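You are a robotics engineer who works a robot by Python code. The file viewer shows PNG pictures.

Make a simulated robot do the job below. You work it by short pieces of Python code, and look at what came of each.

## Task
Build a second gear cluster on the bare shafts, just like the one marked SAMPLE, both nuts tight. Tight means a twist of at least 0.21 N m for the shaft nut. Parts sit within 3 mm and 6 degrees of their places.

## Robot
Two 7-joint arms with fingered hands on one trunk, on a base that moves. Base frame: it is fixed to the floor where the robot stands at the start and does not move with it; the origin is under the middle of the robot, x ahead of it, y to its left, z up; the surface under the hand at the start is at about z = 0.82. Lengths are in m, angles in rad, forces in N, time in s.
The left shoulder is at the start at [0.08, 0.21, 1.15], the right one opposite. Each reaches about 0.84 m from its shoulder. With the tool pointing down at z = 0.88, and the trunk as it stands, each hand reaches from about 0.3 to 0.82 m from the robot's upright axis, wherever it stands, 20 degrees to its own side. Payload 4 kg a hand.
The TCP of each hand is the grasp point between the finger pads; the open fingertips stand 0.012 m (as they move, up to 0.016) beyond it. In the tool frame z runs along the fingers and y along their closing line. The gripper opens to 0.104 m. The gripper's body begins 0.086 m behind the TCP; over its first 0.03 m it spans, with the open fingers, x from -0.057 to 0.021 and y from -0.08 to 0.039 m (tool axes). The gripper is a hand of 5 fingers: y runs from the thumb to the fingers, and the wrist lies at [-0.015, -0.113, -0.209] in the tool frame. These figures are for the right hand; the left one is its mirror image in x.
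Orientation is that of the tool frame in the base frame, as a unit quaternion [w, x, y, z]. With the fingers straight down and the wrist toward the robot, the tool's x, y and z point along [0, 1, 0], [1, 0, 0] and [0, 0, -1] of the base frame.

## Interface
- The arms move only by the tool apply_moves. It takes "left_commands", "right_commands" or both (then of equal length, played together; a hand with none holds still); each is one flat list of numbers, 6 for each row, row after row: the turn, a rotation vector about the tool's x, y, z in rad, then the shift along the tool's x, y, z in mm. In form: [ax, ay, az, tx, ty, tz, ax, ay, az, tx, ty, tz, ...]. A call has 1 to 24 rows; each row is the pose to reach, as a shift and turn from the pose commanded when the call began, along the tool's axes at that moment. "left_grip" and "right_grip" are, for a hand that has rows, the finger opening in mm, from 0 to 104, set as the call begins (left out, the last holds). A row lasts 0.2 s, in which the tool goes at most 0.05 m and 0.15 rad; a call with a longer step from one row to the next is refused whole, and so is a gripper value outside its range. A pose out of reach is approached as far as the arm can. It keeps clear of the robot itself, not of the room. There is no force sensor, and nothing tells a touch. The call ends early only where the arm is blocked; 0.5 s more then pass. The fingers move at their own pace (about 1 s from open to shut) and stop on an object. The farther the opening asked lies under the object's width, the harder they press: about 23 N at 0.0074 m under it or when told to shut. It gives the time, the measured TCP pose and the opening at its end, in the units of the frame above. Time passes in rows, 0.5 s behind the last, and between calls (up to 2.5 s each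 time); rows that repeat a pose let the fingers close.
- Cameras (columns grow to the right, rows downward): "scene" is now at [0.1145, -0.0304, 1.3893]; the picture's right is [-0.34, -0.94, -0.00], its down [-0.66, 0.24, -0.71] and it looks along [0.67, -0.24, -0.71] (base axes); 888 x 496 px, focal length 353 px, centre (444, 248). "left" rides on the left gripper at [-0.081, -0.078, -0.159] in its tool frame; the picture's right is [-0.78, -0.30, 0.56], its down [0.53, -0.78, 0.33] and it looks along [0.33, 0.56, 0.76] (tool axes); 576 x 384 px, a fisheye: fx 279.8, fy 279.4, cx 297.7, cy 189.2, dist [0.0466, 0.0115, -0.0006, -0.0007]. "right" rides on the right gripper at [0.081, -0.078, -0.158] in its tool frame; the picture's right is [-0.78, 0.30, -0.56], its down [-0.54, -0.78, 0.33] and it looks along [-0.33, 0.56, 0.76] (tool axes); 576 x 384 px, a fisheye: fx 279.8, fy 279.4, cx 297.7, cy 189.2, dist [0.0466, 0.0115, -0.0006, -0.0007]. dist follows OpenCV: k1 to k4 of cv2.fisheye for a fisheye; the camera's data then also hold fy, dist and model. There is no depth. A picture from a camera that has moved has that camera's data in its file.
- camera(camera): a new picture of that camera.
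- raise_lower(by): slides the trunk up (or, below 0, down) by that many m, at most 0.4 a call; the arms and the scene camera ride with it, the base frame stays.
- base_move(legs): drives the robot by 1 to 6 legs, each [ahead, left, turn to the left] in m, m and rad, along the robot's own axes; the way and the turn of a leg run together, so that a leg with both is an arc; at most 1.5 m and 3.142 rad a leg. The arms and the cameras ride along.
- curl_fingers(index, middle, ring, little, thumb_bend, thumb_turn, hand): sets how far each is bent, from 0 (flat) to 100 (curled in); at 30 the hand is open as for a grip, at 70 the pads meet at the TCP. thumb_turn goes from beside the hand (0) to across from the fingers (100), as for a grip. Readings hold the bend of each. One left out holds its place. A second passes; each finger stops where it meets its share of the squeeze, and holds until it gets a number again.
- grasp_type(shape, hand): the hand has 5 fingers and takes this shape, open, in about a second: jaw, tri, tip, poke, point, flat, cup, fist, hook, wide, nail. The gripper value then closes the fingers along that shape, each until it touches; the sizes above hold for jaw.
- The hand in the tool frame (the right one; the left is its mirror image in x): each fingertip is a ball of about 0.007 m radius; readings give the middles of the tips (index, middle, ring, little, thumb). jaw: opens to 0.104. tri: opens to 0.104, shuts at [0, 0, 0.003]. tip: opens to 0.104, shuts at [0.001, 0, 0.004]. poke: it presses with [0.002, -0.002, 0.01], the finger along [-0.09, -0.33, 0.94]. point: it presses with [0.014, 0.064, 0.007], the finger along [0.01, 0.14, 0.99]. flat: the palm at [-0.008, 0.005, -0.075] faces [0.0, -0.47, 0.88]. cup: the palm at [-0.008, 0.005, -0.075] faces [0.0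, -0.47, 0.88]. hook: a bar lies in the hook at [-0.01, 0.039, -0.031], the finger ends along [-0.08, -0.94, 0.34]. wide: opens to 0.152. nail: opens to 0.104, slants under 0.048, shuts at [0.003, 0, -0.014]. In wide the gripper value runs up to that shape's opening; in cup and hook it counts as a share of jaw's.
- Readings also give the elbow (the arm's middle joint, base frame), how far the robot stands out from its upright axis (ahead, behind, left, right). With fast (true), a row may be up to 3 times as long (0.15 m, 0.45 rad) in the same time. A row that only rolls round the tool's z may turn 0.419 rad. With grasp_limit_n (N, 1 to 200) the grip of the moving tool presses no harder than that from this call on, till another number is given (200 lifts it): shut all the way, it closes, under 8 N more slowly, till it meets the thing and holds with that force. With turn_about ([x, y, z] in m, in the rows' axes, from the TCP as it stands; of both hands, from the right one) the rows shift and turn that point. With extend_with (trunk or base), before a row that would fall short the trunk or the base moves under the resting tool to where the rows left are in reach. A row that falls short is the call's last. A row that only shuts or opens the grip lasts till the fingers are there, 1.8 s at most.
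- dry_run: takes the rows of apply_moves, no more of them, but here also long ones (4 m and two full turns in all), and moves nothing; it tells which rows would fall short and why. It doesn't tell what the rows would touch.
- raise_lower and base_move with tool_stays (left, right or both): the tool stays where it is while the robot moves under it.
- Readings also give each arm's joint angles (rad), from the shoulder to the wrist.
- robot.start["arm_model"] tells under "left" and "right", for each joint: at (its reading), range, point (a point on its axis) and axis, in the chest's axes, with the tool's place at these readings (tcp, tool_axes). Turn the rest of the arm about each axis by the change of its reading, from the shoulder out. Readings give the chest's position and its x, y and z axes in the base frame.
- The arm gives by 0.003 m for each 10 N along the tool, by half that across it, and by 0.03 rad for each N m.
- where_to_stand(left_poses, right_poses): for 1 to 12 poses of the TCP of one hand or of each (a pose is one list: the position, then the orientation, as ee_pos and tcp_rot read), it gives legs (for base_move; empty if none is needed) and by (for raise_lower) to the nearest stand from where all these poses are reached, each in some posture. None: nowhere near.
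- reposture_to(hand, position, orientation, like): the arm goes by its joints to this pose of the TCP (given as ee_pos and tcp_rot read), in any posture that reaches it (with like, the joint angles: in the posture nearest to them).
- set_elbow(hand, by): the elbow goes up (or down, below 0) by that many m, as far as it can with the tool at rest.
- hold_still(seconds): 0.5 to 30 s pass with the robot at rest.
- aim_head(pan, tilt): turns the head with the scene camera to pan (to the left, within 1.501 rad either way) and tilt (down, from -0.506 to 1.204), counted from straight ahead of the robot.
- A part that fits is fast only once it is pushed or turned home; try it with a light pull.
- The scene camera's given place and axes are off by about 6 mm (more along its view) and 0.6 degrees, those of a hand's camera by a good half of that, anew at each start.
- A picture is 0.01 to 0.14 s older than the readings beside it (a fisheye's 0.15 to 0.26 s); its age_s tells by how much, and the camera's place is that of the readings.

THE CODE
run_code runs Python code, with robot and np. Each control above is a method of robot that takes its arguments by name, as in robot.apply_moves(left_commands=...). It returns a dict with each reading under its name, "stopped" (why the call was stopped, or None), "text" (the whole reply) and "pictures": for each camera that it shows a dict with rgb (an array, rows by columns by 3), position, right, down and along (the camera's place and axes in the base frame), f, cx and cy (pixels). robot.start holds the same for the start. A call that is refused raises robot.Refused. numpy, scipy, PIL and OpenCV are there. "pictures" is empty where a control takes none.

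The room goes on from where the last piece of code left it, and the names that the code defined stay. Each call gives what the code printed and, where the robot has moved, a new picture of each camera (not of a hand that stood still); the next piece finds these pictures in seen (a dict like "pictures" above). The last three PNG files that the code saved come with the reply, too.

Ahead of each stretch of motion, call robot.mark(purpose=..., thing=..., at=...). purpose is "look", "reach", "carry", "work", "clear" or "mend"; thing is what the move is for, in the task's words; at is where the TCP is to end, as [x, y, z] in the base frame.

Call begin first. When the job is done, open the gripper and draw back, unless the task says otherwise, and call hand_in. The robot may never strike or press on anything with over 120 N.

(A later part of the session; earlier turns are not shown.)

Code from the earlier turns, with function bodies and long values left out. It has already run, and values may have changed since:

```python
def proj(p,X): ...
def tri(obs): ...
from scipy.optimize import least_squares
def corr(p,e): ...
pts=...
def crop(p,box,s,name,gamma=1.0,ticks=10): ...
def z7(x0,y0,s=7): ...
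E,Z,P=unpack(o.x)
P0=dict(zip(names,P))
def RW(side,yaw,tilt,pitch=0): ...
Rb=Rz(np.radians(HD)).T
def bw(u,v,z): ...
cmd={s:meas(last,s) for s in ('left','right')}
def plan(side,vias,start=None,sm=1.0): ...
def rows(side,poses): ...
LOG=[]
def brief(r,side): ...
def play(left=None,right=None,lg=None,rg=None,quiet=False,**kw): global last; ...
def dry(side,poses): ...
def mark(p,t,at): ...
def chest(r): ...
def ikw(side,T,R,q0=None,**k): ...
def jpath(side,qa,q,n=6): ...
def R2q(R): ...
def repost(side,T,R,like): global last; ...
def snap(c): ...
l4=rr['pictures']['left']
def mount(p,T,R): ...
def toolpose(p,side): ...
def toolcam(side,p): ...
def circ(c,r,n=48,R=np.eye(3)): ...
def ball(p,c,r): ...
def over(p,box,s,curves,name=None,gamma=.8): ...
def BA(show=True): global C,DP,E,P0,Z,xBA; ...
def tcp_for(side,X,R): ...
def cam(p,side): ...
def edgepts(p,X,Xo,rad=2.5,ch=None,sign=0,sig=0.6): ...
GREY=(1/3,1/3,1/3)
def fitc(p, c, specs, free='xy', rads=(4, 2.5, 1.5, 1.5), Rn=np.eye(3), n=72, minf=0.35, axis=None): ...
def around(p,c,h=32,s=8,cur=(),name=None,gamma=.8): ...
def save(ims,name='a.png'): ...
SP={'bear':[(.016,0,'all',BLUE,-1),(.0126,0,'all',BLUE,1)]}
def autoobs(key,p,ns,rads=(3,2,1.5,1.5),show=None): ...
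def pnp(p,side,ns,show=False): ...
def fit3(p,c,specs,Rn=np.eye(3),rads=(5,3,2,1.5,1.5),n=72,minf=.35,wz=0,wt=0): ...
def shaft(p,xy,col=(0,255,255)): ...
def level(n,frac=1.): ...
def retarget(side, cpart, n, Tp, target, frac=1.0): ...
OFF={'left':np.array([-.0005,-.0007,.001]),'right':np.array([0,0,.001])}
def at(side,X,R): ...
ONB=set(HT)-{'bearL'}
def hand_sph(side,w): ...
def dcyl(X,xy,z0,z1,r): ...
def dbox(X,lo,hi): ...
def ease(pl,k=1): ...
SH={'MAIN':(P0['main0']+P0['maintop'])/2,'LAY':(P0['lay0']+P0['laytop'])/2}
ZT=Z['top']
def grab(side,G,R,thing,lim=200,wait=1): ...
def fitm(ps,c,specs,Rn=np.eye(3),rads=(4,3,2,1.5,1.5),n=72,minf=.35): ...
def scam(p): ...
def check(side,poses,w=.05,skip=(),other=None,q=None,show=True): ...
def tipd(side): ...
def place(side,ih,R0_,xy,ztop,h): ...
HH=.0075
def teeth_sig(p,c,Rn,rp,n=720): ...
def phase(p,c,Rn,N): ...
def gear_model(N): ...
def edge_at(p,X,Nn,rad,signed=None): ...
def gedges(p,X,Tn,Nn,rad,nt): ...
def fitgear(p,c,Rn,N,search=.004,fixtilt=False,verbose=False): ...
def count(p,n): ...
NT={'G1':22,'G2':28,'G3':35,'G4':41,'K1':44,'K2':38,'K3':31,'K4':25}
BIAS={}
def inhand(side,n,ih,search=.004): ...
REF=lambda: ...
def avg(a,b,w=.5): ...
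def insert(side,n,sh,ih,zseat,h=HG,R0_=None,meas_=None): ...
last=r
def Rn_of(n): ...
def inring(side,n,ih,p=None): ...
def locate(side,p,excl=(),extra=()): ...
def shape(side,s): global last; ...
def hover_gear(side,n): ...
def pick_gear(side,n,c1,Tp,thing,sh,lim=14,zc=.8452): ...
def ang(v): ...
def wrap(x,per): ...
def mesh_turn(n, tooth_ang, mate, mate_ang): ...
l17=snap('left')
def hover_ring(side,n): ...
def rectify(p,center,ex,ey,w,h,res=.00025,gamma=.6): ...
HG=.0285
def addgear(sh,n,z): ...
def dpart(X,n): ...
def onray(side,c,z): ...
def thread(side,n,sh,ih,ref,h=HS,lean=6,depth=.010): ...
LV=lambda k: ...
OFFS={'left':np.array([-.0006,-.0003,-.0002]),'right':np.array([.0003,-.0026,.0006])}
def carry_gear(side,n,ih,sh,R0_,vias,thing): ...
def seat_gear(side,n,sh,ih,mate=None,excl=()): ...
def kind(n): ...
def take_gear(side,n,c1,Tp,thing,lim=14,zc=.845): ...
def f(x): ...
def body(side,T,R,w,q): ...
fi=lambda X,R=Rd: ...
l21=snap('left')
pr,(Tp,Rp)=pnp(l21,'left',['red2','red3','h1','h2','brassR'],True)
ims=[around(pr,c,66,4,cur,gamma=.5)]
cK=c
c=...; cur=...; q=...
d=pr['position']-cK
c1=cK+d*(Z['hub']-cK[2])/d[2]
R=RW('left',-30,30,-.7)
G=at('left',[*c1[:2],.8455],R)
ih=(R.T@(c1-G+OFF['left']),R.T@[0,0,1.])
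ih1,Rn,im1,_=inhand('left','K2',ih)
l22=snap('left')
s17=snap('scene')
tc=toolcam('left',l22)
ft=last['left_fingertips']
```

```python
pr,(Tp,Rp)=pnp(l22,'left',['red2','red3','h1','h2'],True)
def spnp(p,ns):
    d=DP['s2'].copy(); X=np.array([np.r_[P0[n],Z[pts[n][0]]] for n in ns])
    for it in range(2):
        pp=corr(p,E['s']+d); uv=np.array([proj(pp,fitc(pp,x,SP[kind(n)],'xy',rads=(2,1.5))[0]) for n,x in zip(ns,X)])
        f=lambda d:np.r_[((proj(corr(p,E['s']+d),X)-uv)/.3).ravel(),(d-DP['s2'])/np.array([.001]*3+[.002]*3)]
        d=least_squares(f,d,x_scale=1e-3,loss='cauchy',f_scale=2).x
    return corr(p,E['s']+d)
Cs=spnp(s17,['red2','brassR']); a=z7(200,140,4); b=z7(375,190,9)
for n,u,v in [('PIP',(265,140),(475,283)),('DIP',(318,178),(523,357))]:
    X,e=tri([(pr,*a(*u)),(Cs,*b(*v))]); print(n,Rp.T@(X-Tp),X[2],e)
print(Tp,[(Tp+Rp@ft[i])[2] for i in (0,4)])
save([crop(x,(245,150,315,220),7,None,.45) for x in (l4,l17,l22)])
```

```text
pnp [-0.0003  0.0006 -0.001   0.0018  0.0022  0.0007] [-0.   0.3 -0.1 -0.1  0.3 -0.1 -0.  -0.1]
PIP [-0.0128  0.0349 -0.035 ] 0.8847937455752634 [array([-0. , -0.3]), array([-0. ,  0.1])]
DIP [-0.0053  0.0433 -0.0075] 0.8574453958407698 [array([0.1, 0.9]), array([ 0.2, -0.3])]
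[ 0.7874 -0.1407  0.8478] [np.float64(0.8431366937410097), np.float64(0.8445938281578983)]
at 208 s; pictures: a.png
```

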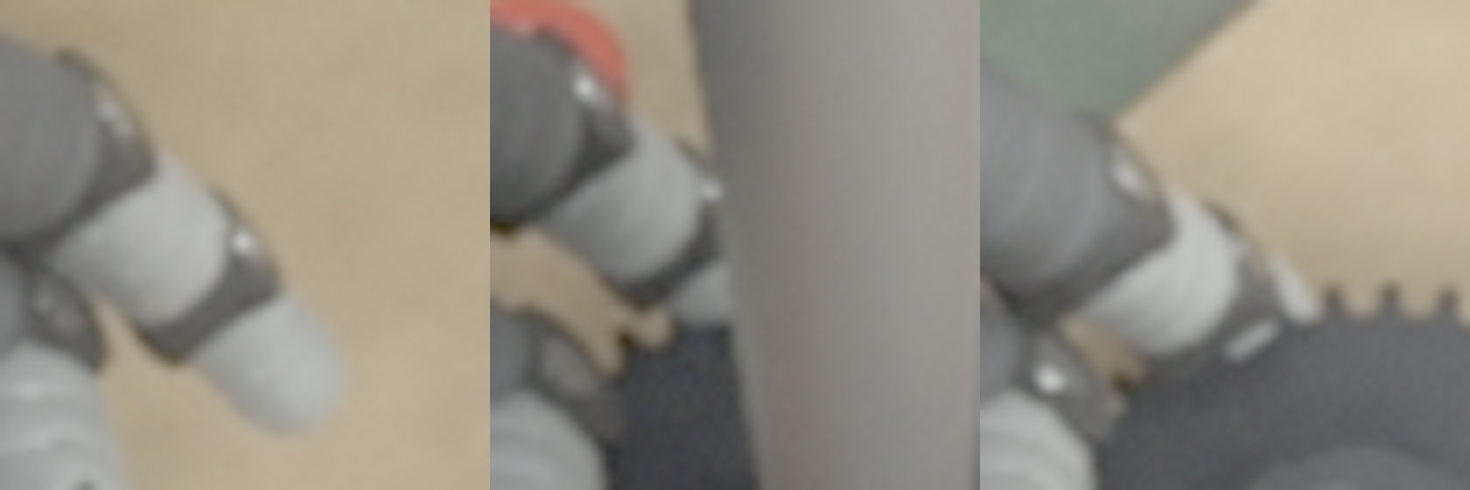

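```python
mark('mend','second black gear',G+[0,0,.0025])
G=G+[0,0,.0025]+bw(.0013,-.0008,0)
play(left=[cmd['left'],(G,R)],lg=104)
play(left=[cmd['left']]*2,lg=0,grasp_limit_n=7); print(tipd('left'),last['left_bend'])
```

```text
left t 209.9 pos [ 0.7865 -0.1419  0.8498] d_mm [-0.2  1.1 -1.1] drot [0.13 0.13 0.2 ] grip 0.0999 
  tips [0.0004, 0.054, 0.004] [-0.0001, -0.0594, 0.0012] q [0.386, 1.133, -1.133, 0.822, 1.599, -1.011, -0.199] elbow(b) [0.4695 0.3991 1.0121] chest z 1.1493  
left t 212.2 pos [ 0.7864 -0.1416  0.8499] d_mm [-0.3  1.4 -1. ] drot [0.13 0.13 0.2 ] grip 0.0844 
  tips [0.0004, 0.0448, 0.0057] [-0.0002, -0.0412, 0.0047] q [0.386, 1.133, -1.133, 0.824, 1.599, -1.009, -0.197] elbow(b) [0.4695 0.3991 1.0121] chest z 1.1493  
0.08600790661328758 [37.0, 100.0, 100.0, 100.0, 42.0, 100.0]
at 212 s; pictures: scene
```

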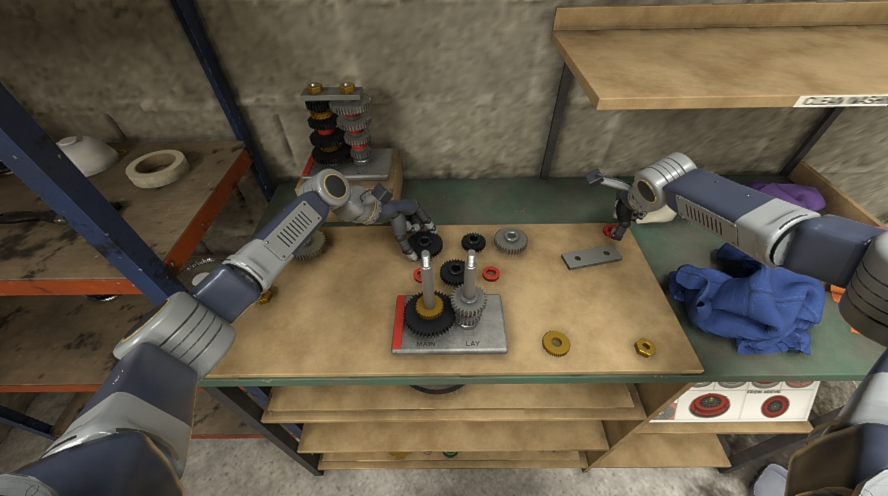

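```python
ih=(R.T@(c1-G+OFF['left']),R.T@[0,0,1.]); ih1,Rn,im1,l23=inhand('left','K2',ih); s18=snap('scene')
save([crop(l23,(245,150,315,220),6,None,.45),im1,crop(s18,(385,205,445,265),8,None,.5)])
```

```text
in hand shift mm [-0.7  4.6 -0.9] tilt change deg [-2.5 -0.6  1.5] (0.2, 0.25, 0.59)
at 212 s; pictures: a.png
```

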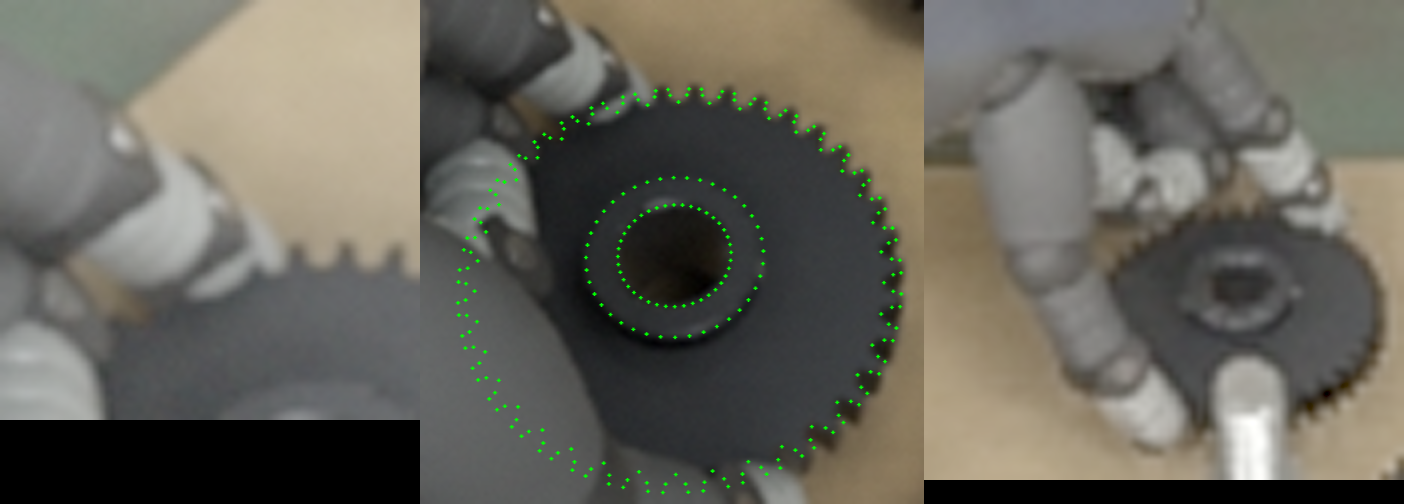

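```python
pr,(Tp,Rp)=pnp(l23,'left',['red2','red3','h1','h2']); cg=Tp+Rp@ih1[0]; d=pr['position']-cg; cg=cg+d*(Z['hub']-cg[2])/d[2]; OFF['left']=cmd['left'][0]-Tp; print(OFF['left'],cg[:2]-c1[:2]); c1=cg
G=at('left',[*c1[:2],.8457],R)+R[:,1]*.006; ih=(R.T@(c1-G+OFF['left']),R.T@[0,0,1.]); print(ih)
mark('mend','second black gear',G)
play(left=[cmd['left']]+plan('left',[(G,R,.006)]),lg=104)
play(left=[cmd['left']]*2,lg=0,grasp_limit_n=11); print(tipd('left'),last['left_bend'])
ih1,Rn,im1,l24=inhand('left','K2',ih); save([crop(l24,(245,150,315,220),6,None,.45),im1])
```

```text
[-0.0009 -0.0008  0.0016] [ 0.0032 -0.0043]
(array([-0.0067, -0.0071, -0.0078]), array([-0.5   ,  0.0122, -0.866 ]))
left t 214.6 pos [ 0.7935 -0.1494  0.8498] d_mm [0.9 0.6 0.1] drot [0.13 0.13 0.2 ] grip 0.104 
  tips [-0.0001, 0.059, 0.0026] [-0.0009, -0.0601, 0.0022] q [0.347, 1.145, -1.117, 0.766, 1.609, -1.007, -0.222] elbow(b) [0.4771 0.3866 1.0185] chest z 1.1493  
left t 216.9 pos [ 0.7937 -0.1504  0.8483] d_mm [ 1.1 -0.4 -1.4] drot [0.13 0.13 0.2 ] grip 0.0703 
  tips [0.0004, 0.0342, 0.0042] [0.0001, -0.0496, 0.0039] q [0.349, 1.145, -1.117, 0.77, 1.609, -1.007, -0.222] elbow(b) [0.472  0.3877 1.0187] chest z 1.1493  
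0.08380107397879814 [49.0, 98.0, 99.0, 100.0, 37.0, 100.0]
in hand shift mm [0.7 0.6 0.3] tilt change deg [-2.2 -0.9  1.3] (0.21, 0.24, 0.62)
at 217 s; pictures: scene, left, a.png
```

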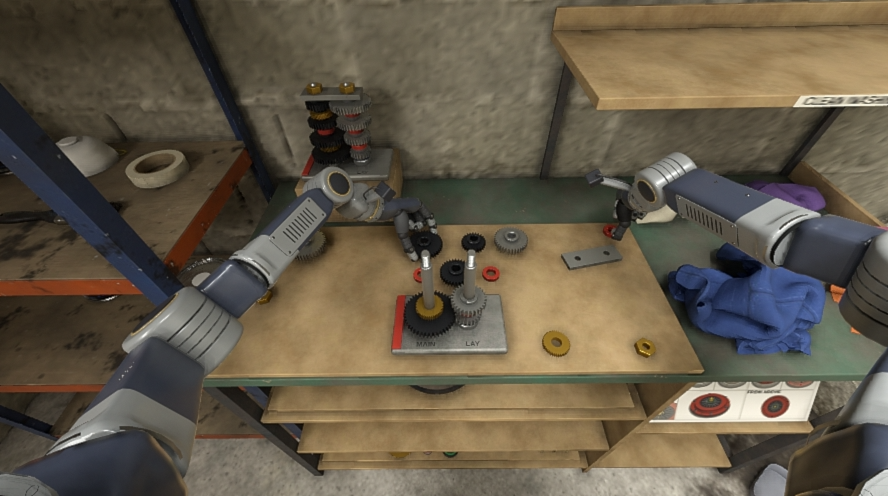

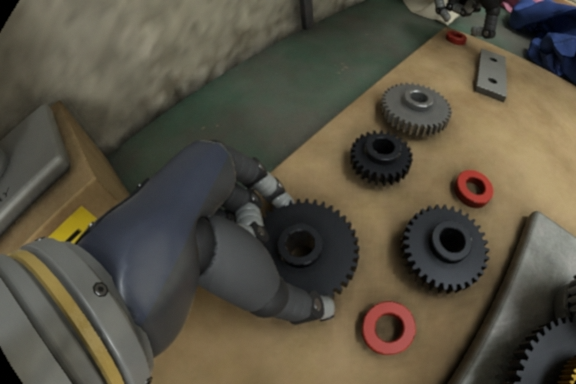

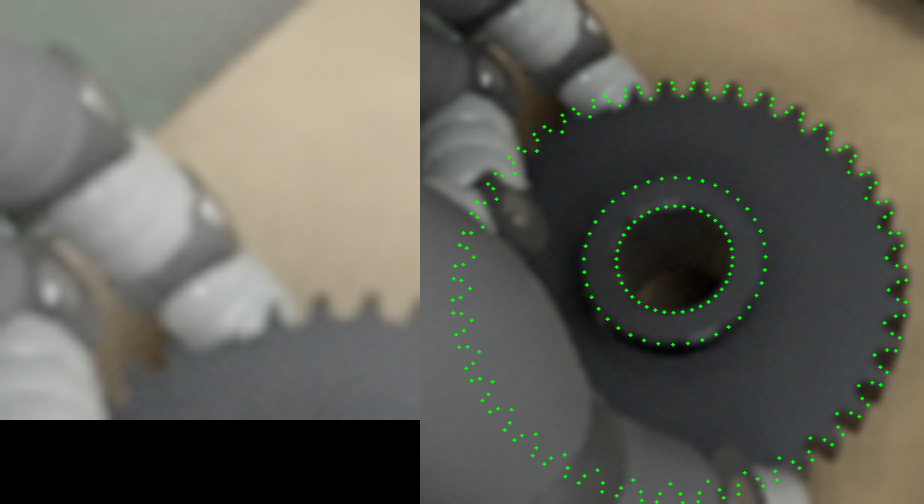

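```python
def rebias(n,ih,ih1):
    b=BIAS.get(n,(0,0)); BIAS[n]=(b[0],b[1]+ih1[1]-ih[1]); return ih1[0],ih[1]
ihK=rebias('K2',ih,ih1)
mark('carry','second black gear',[*SH['MAIN'],.917]); play(left=plan('left',[(G+[0,0,.008],R,.008),(G+[0,0,.035],R,.016)])); ihK2,_,im2,_=inhand('left','K2',ihK); ONB.discard('K2')
def good(side): return abs(last[side+'_grip_width']-(tipd(side)-.014))<.004
def carry2(side,n,ih,sh,R0_,vias,zh=.008):
    OFF[side]=OFFS[side].copy(); H,R=place(side,ih,R0_,SH[sh],ZT+HG+zh,HG); G,Rg=cmd[side]
    pl=plan(side,vias(G,Rg,H,R)+[(H+[0,0,.008],R,.026),(H,R,.01)],sm=1.5)
    check(side,pl,2*NT[n]/1000-.006); play(**{side:ease(pl)})
if good('left') and np.linalg.norm(ihK2[0]-ihK[0])<.004 and np.linalg.norm(ihK2[1]-ihK[1])<.08:
    carry2('left','K2',ihK2,'MAIN',RW('left',-5,30,0),lambda G,Rg,H,R:[(H+bw(.085,.02,.016),RW('left',-15,30),.032)])
```

```text
left t 218.2 pos [ 0.7943 -0.1509  0.8836] d_mm [ 1.7 -0.9 -1.1] drot [0.13 0.13 0.2 ] grip 0.0696 
  tips [0.0011, 0.0334, 0.0034] [0.0003, -0.0493, 0.0033] q [0.37, 1.208, -1.14, 0.817, 1.627, -1.04, -0.15] elbow(b) [0.4803 0.3973 1.0362] chest z 1.1498  
in hand shift mm [1.1 0.1 1.3] tilt change deg [-1.2 -0.6  0.7] (0.18, 0.28, 0.6)
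13 rows; ik err 0.0000 margin 0.56; 
left t 221.0 pos [ 0.6056 -0.0999  1.0548] d_mm [-0.2  1.  -0.6] drot [ 0.15  0.17 -0.  ] grip 0.0691 
  tips [0.0011, 0.0334, 0.0034] [0.0003, -0.0493, 0.0033] q [0.78, 1.482, -1.176, 2.014, 1.253, -1.248, 1.316] elbow(b) [0.4289 0.5026 1.1152] chest z 1.1477
at 221 s; pictures: scene, left
```

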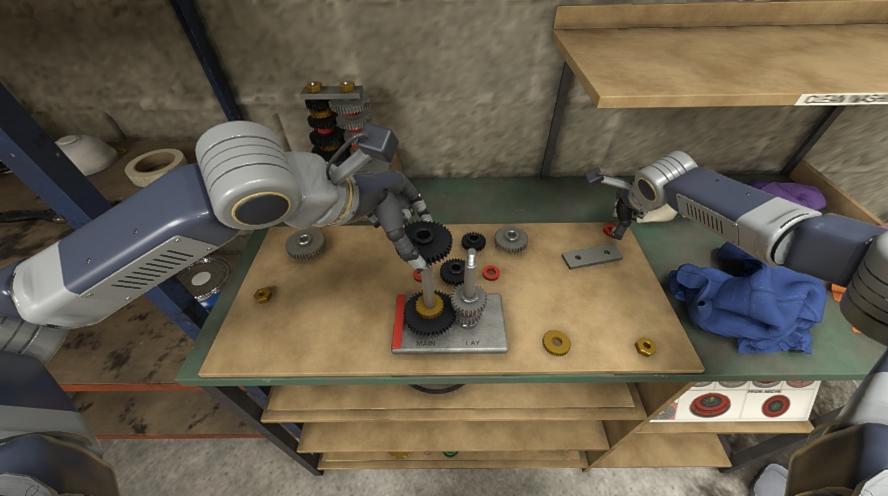

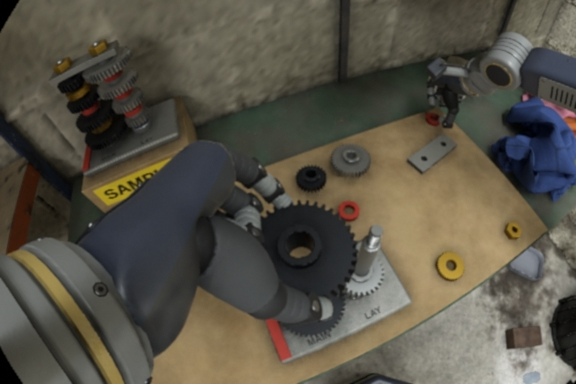

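```python
seat_gear('left','K2','MAIN',ihK2,mate='G2',excl=('red3','K3','red4'))
```

```text
in hand shift mm [ 0.1  0.2 -0.1] tilt change deg [-0.6  0.9  0.4] (0.22, 0.33, 0.61)
['laytop', 'brassR', 'K4', 'red2'] pnp [-0.0001 -0.0034 -0.0004 -0.0019 -0.     -0.0019] [-0.  -0.2  0.2 -0.  -0.7  0.4  0.1  0. ]
off [-1.9  0.6 -0.8] rot [ 0.22  0.38 -0.07]
bottom off axis [ 0.0011 -0.0002  0.0087]
mesh turn -2.8458180296044104
at shoulder d [1.8 1.4 4.9] [-0.0001, 0.033, 0.0038] [-0.0023, -0.0504, 0.0032]
in hand shift mm [-3.8 -1.  -3. ] tilt change deg [-0.8  0.3  0.5] (0.21, 0.26, 0.53)
NOT FREE
at 223 s; pictures: scene, left, b.png, a.png
```

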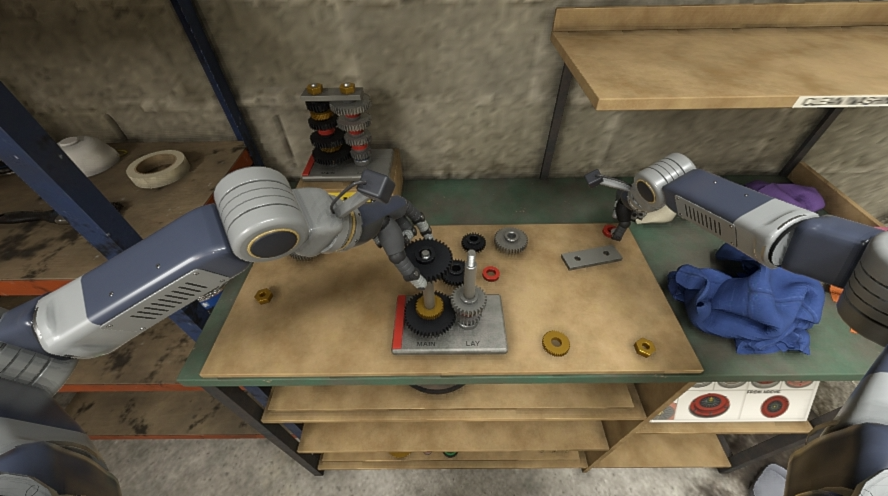

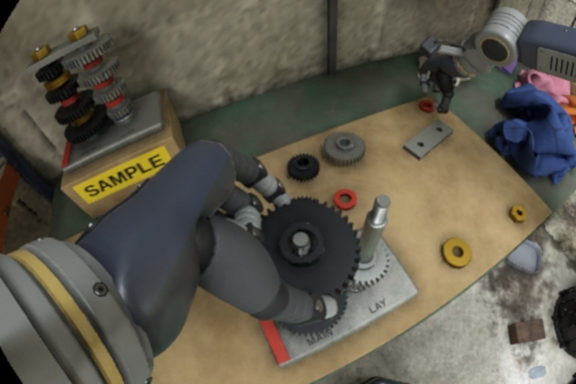

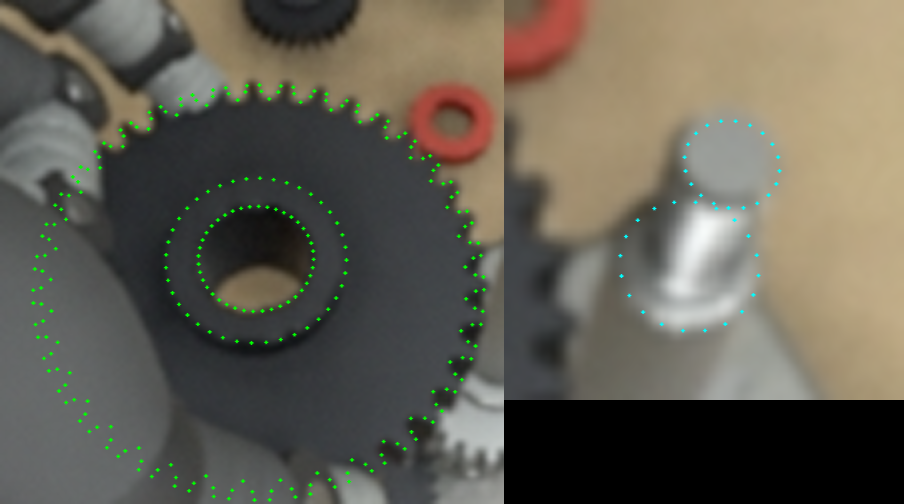

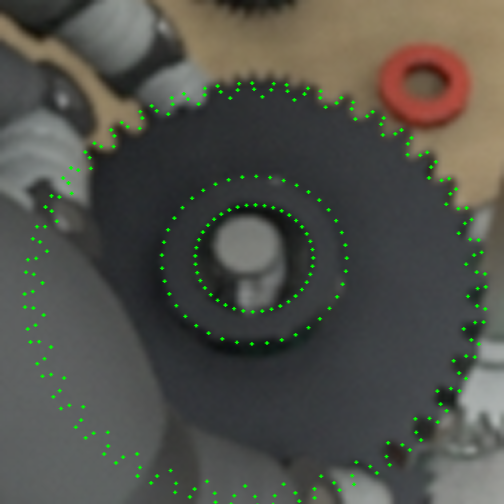

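```python
l25=snap('left'); pr,(Tp,Rp)=pnp(l25,'left',['laytop','brassR','red2','h1','h2'],True); print(cmd['left'][0]-Tp)
c,Rn,q,cur=fitgear(pr,[*SH['MAIN'],1.0305],np.eye(3),38,search=.005); print(c-np.r_[SH['MAIN'],0],Rb@Rn[:,2],q,Rp.T@(c-Tp),ihK2[0])
ct,rs,e,cur2=fitc(pr,[*SH['MAIN'],ZT],[(.005,0,'all',GREY,-1)],'xyr'); print(ct[:2]-SH['MAIN'],rs)
save([around(pr,c,62,5,cur+cur2[:1],gamma=.5),around(pr,c,22,14,[(pr,circ(c,r_,40,Rn)) for r_ in (.0095,.0149)]+cur2[:1],gamma=.45)])
```

```text
pnp [ 0.0002  0.0006 -0.0004  0.001   0.0016  0.0001] [-0.   0.  -0.2 -0.2 -0.1  0.2  0.3 -0.1  0.2 -0.1]
[-0.0006 -0.0014 -0.0039]
[-0.0027  0.0013  1.0293] [-0.0108 -0.0323  0.9994] (0.19, 0.28, 0.54) [-0.0084 -0.0072 -0.0094] [-0.0049 -0.0065 -0.0062]
[ 0.0006 -0.0002] [0.0051]
at 223 s; pictures: a.png
```

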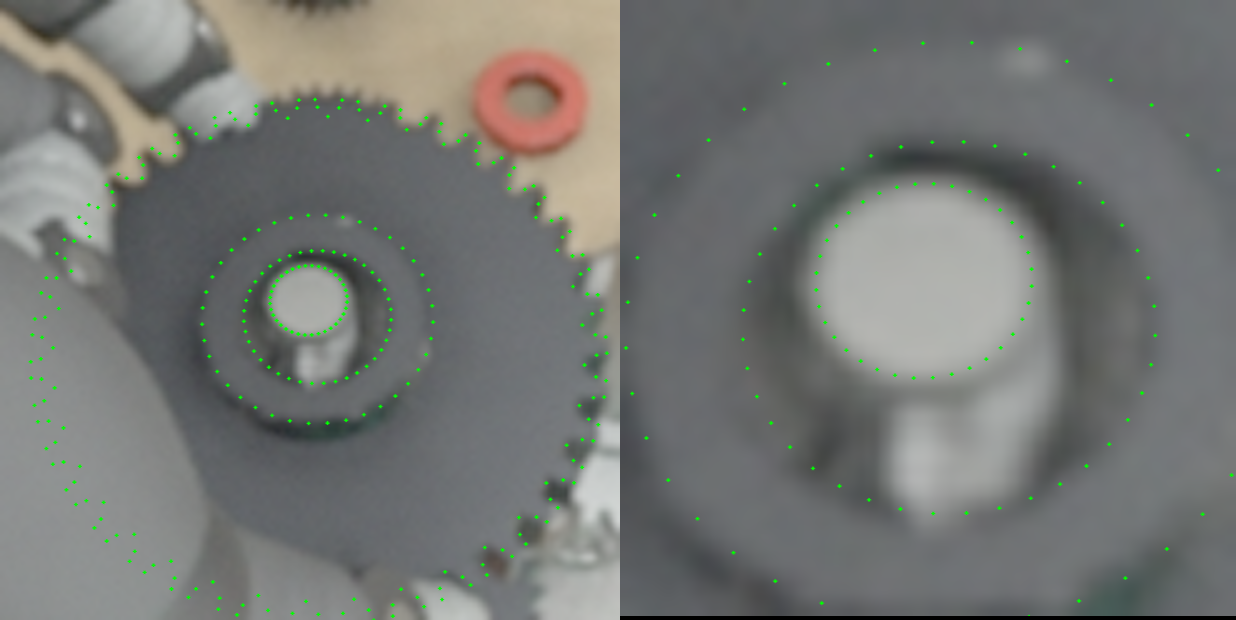

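```python
T,R=cmd['left']; mark('mend','second black gear',T+[.003,-.0015,0])
T1=T+[.003,-.0015,.010]
play(left=plan('left',[(T+[0,0,.008],R,.008),(T1,R,.004)])+[(T1,R)]*2)
def stubcheck(side,n,sh,z):
    p=snap(side); pr,(Tp,Rp)=pnp(p,side,['laytop' if sh=='MAIN' else 'maintop','brassR','red2','h1','h2'])
    c,Rn,q,cur=fitgear(pr,[*SH[sh],z],np.eye(3),NT[n],search=.005); ct,rs,e,cur2=fitc(pr,[*SH[sh],ZT],[(.0051,0,'all',GREY,-1 if n[0]=='K' else 0)],'xy')
    print('gear-stub',c-ct,'stub-map',ct[:2]-SH[sh],Rb@Rn[:,2],q,'in tool',Rp.T@(c-Tp),'off',cmd[side][0]-Tp)
    around(pr,c,22,10,[(pr,circ(c,r_,40,Rn)) for r_ in (.0095,.0149)]+cur2[:1],'a.png',gamma=.45); return c-ct,c
e,c=stubcheck('left','K2','MAIN',1.033)
```

```text
left t 223.7 pos [ 0.6085 -0.1021  1.0218] d_mm [ 1.2 -0.1 -1.4] drot [0.21 0.03 0.08] grip 0.0693 
  tips [0.0016, 0.0326, 0.0036] [0.0001, -0.0489, 0.0026] q [0.817, 1.374, -1.267, 2.025, 1.175, -1.159, 1.227] elbow(b) [0.4136 0.5051 1.0854] chest z 1.1505  
gear-stub [0.0007 0.0009 0.0047] stub-map [ 0.0004 -0.0004] [ 0.0009 -0.041   0.9992] (0.21, 0.28, 0.47) in tool [-0.0063 -0.0075 -0.0097] off [-0.0007 -0.0004  0.0029]
at 224 s; pictures: scene, left, a.png
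```

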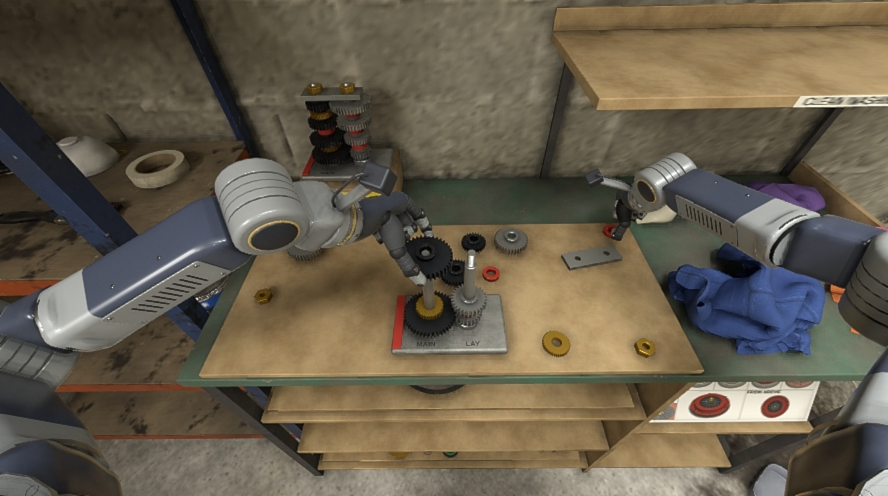

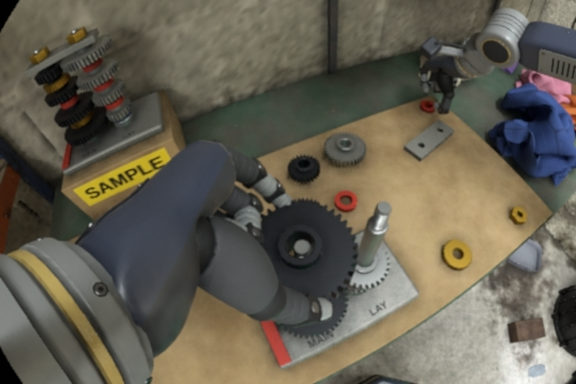

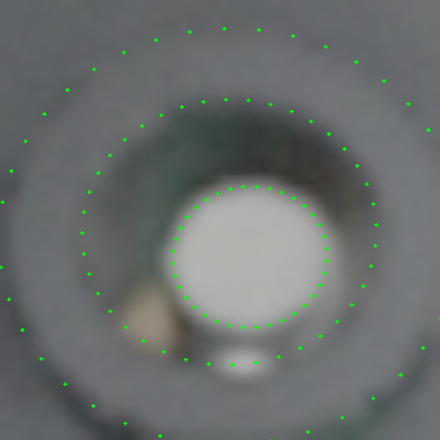

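```python
T,R=cmd['left']; T=T+[-.0009,-.0014,0]; dz=c[2]-T[2]
mark('carry','second black gear',[*T[:2],LV(2)+HG-dz])
r=play(left=plan('left',[(T-[0,0,.0005],R,.002),(T-[0,0,.011],R,.005)]))
d=r['left_ee_pos'][2]-cmd['left'][0][2]; ft=r['left_fingertips']
if d<.0018 and ft[4][0]>-.0014:
    Ts=np.r_[T[:2],LV(2)+HG-dz-.001]; play(left=plan('left',[(Ts+[0,0,.03],R,.026),(Ts,R,.009)])); addgear('MAIN','K2',LV(2))
```

```text
left t 224.8 pos [ 0.6076 -0.1035  1.0108] d_mm [ 1.2 -0.1 -1.4] drot [0.21 0.03 0.08] grip 0.0693 
  tips [0.0016, 0.0326, 0.0036] [0.0001, -0.0489, 0.0026] q [0.82, 1.344, -1.297, 2.03, 1.14, -1.143, 1.225] elbow(b) [0.4089 0.5091 1.0751] chest z 1.1505  
left t 226.5 pos [ 0.6067 -0.1032  0.9174] d_mm [ 0.3  0.2 -0.6] drot [ 0.11 -0.07 -0.04] grip 0.0693 
  tips [0.0016, 0.0326, 0.0036] [0.001, -0.05, 0.0028] q [0.901, 1.133, -1.56, 2.007, 0.881, -0.969, 1.178] elbow(b) [0.3795 0.5053 1.0226] chest z 1.1504
at 227 s; pictures: scene, left
```

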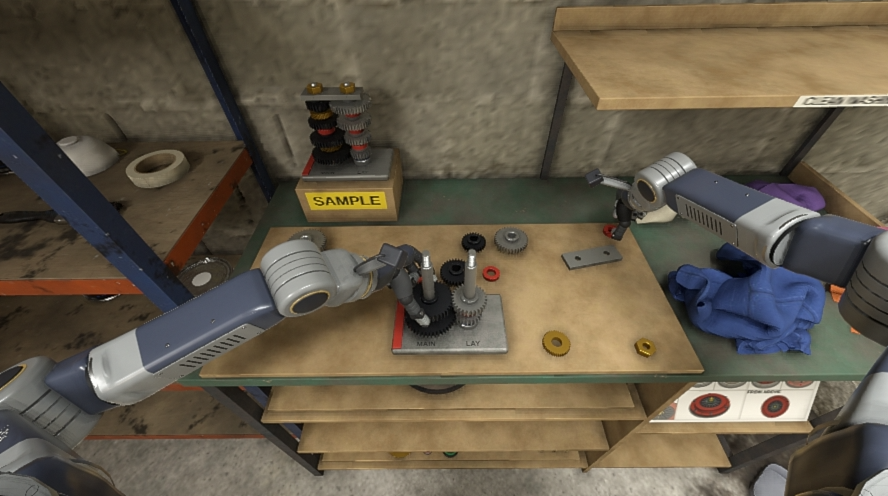

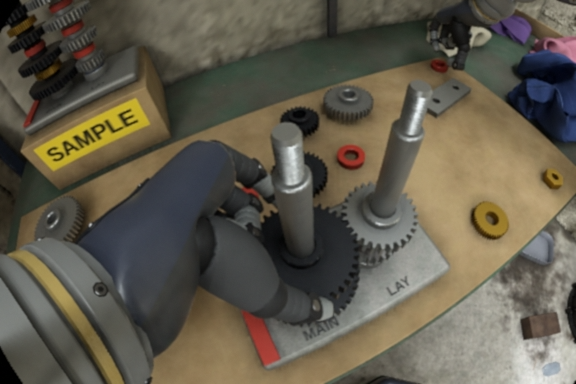

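```python
l26=snap('left'); T,R=cmd['left']; OFF['left']=np.array([-.0007,-.0006,.0005])
W=bw(.69,.245,.935); Rw=RW('left',-30,30,0)
pl=plan('left',[(T+bw(0,.022,.022),R,.018),(T+bw(.01,.07,.028),R),(W,Rw)]); check('left',pl,.09,skip=('MAINstack',))
mark('clear','second black gear',W); play(left=[(T,R)]+pl,lg=92)
p=snap('right'); pr,(Tp,Rp)=pnp(p,'right',['h1','h2','red4'],True); print(cmd['right'][0]-Tp)
cR,rs,e,cur=fitc(pr,[*P0['red4'],Z['red']],SP['redH'],'xy'); print(cR,P0['red4']); 
s19=snap('scene'); Cs=spnp(s19,['red2','brassR'])
save([around(pr,cR,45,5,cur,gamma=.6),over(s19,(400,275,500,345),7,[(Cs,circ([*SH['MAIN'],LV(2)+HG-HH],.040,40)),(Cs,circ([*SH['LAY'],LV(2)+HG-HH],.030,30))],gamma=.55)])
```

```text
7 rows; ik err 0.0000 margin 0.55; MAIN 21(r0 s8)
left t 229.7 pos [0.7326 0.006  0.935 ] d_mm [0.4 0.3 0. ] drot [-0.15  0.27  0.08] grip 0.0923 
  tips [0.0005, 0.0532, 0.0039] [0.001, -0.0541, 0.0032] q [0.944, 1.255, -1.319, 1.361, 1.785, -1.159, -0.077] elbow(b) [0.3755 0.5203 1.0526] chest z 1.1506  
pnp [-0.0013 -0.0003  0.0002 -0.0005 -0.0003  0.0004] [-0.1 -0.1  0.3  0.1 -0.2  0.1]
[ 0.0028 -0.0018  0.0018]
[ 0.6911 -0.5579  0.84  ] [ 0.691  -0.5576]
at 230 s; pictures: scene, left, a.png
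```

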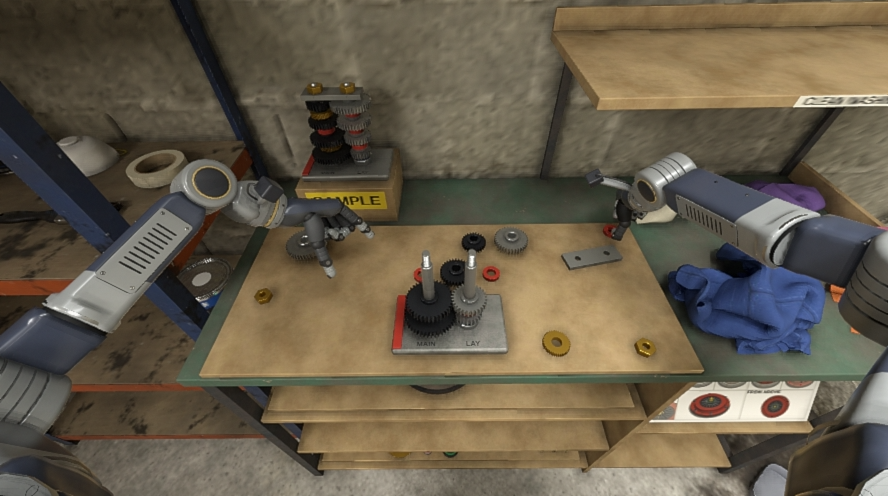

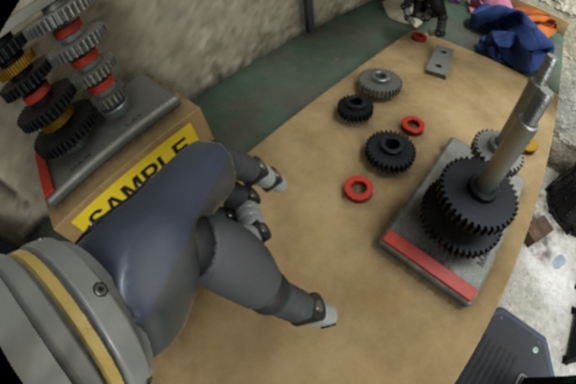

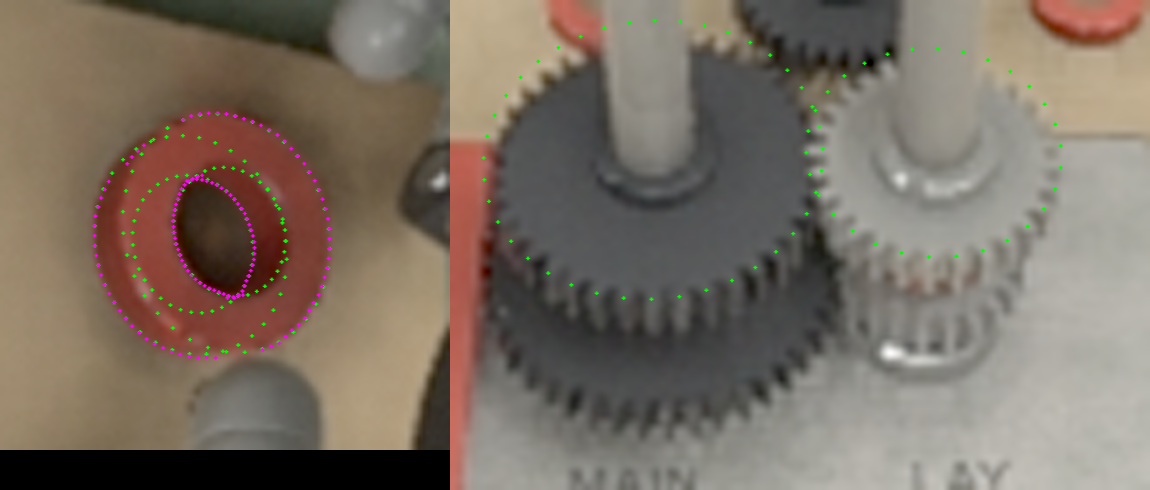

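```python
l27=snap('left'); pl_,(Tq,Rq)=pnp(l27,'left',['red3','red2','h1','h2','K3'],True)
cur=[(pl_,circ([*SH['MAIN'],z],r_,40)) for z,r_ in ((LV(2)+HG,.015),(LV(2)+HG-HH,.04),(LV(1)+HG-HH,.046))]+shaft(pl_,SH['MAIN'])[:2]
im=over(l27,(400,70,576,270),5,cur,gamma=.45)
pq,(Tq,Rq)=pnp(l26,'left',['laytop','red2','h1','h2','brassR'],True)
c,Rn,q,cur=fitgear(pq,[*SH['LAY'],LV(2)+HG],np.eye(3),28,search=.003); print(c,LV(2)+HG,Rn[:,2],q)
save([im,around(pq,c,50,6,cur,gamma=.6)])
```

```text
pnp [-0.0004  0.0017 -0.0002  0.0008  0.0007 -0.0002] [ 0.1 -0.2 -0.   0.3  0.2 -0.2 -0.  -0.2 -0.3  0.4]
pnp [-0.0003  0.0002 -0.0021  0.002   0.0033 -0.0004] [-0.   0.  -0.2  0.2  0.1 -0.2  0.3 -0.1 -0.  -0. ]
[ 0.5783 -0.1611  0.9246] 0.9275 [0.0015 0.0053 1.    ] (0.14, 0.5, 0.73)
at 230 s; pictures: a.png
```

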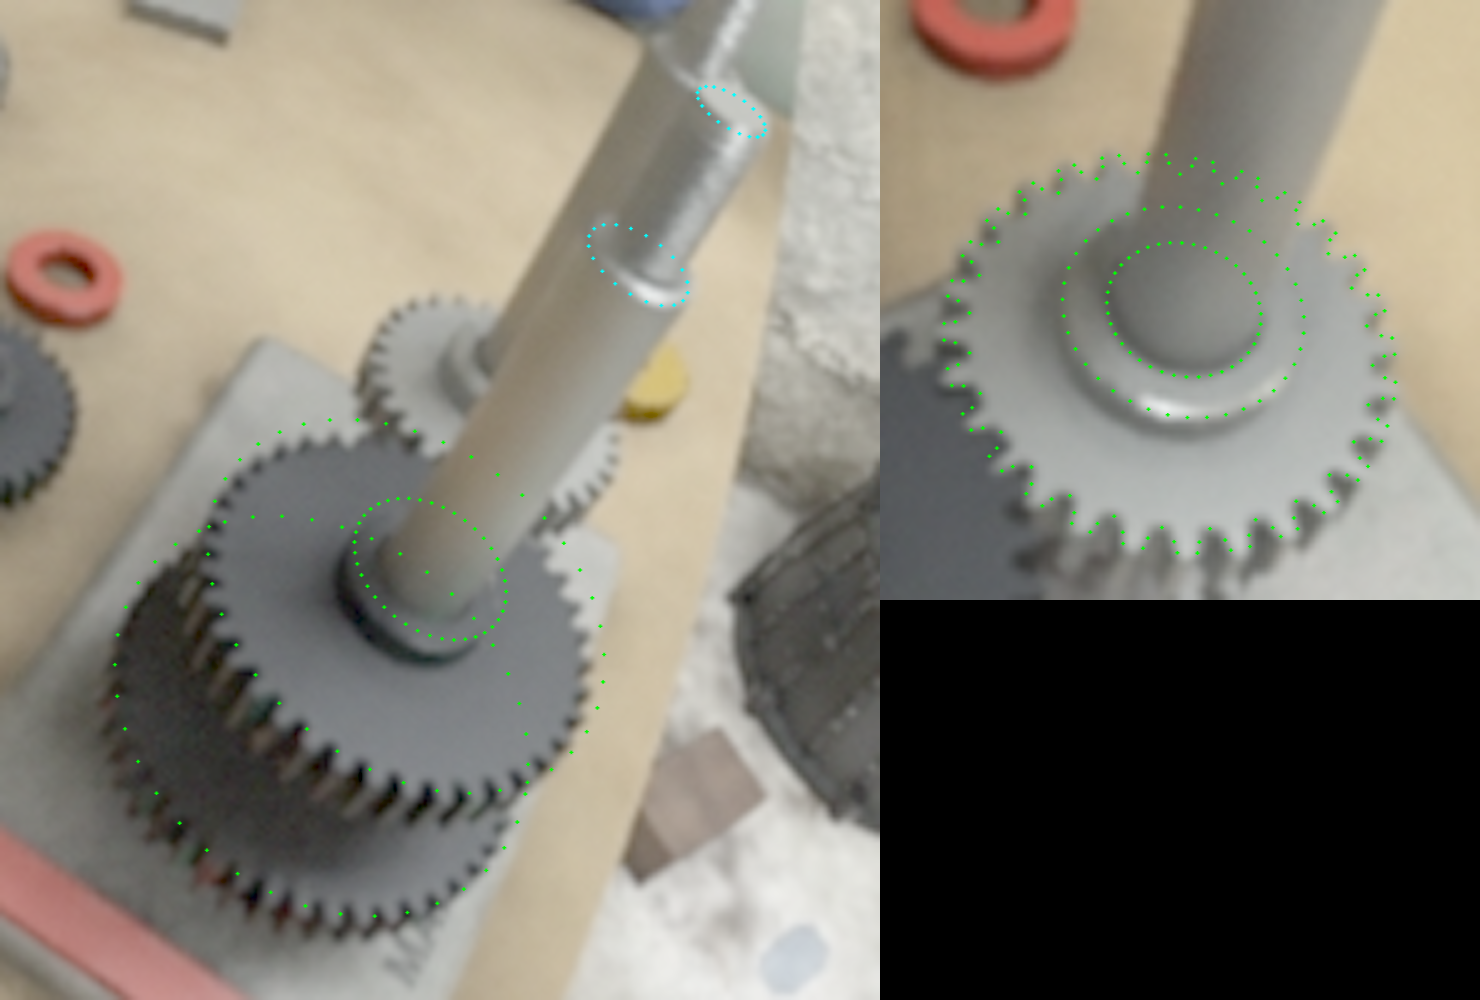

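```python
import inspect
from PIL import Image
p=snap('right'); Image.fromarray(p['rgb']).resize((1152,768)).save('a.png')
s=snap('scene'); Image.fromarray(s['rgb']).resize((1332,744)).save('b.png')
print({k:v for k,v in last.items() if k not in('text','pictures')})
print(P0)
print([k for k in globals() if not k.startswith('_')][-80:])
```

```text
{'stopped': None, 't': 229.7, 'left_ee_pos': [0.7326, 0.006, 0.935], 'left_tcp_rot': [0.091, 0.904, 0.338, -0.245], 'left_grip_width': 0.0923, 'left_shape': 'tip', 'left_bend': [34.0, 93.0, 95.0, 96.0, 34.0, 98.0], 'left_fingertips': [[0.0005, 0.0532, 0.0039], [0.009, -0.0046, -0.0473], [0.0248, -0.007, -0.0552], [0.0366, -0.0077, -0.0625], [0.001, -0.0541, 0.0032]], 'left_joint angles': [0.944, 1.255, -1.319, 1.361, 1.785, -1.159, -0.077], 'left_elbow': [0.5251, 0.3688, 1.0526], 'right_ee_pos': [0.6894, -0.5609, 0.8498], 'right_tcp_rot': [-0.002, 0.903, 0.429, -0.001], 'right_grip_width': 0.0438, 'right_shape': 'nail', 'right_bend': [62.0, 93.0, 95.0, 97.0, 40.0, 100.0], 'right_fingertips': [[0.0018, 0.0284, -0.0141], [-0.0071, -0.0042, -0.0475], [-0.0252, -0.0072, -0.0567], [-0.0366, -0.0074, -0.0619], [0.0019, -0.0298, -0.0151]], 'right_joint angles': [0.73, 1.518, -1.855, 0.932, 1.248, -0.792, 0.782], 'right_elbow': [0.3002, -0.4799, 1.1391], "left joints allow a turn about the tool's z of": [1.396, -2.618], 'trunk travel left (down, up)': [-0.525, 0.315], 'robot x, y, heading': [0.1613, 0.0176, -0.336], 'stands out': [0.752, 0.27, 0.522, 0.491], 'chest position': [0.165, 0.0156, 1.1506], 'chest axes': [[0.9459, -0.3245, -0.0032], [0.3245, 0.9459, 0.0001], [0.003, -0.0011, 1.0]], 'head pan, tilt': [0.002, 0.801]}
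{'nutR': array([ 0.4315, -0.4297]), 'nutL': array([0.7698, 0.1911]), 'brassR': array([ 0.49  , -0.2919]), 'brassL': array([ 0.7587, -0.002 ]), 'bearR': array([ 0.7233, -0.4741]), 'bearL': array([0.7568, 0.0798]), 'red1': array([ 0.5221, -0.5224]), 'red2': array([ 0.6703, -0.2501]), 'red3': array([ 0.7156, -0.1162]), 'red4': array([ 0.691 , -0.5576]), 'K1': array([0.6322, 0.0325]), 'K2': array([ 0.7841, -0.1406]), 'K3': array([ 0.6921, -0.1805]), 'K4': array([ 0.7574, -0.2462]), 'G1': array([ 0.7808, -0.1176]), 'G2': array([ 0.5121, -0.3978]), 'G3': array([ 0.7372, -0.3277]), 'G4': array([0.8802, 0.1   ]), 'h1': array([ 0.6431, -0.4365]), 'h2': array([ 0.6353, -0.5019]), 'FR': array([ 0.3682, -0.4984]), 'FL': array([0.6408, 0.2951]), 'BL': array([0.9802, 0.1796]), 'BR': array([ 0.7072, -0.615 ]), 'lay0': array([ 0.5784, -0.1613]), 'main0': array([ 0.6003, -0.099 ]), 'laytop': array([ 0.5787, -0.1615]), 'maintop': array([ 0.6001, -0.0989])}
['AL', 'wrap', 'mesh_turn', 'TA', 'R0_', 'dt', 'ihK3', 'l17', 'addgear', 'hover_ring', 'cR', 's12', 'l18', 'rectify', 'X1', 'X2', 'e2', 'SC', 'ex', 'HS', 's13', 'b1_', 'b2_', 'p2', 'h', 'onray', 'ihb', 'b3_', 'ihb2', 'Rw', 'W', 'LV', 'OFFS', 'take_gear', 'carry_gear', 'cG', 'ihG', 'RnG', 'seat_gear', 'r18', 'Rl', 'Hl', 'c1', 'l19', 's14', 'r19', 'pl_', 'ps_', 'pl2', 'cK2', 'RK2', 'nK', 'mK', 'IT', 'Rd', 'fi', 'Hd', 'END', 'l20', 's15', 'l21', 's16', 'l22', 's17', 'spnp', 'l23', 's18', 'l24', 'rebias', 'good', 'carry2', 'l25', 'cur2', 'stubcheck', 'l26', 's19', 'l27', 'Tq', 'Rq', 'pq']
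at 230 s; pictures: a.png, b.png
```

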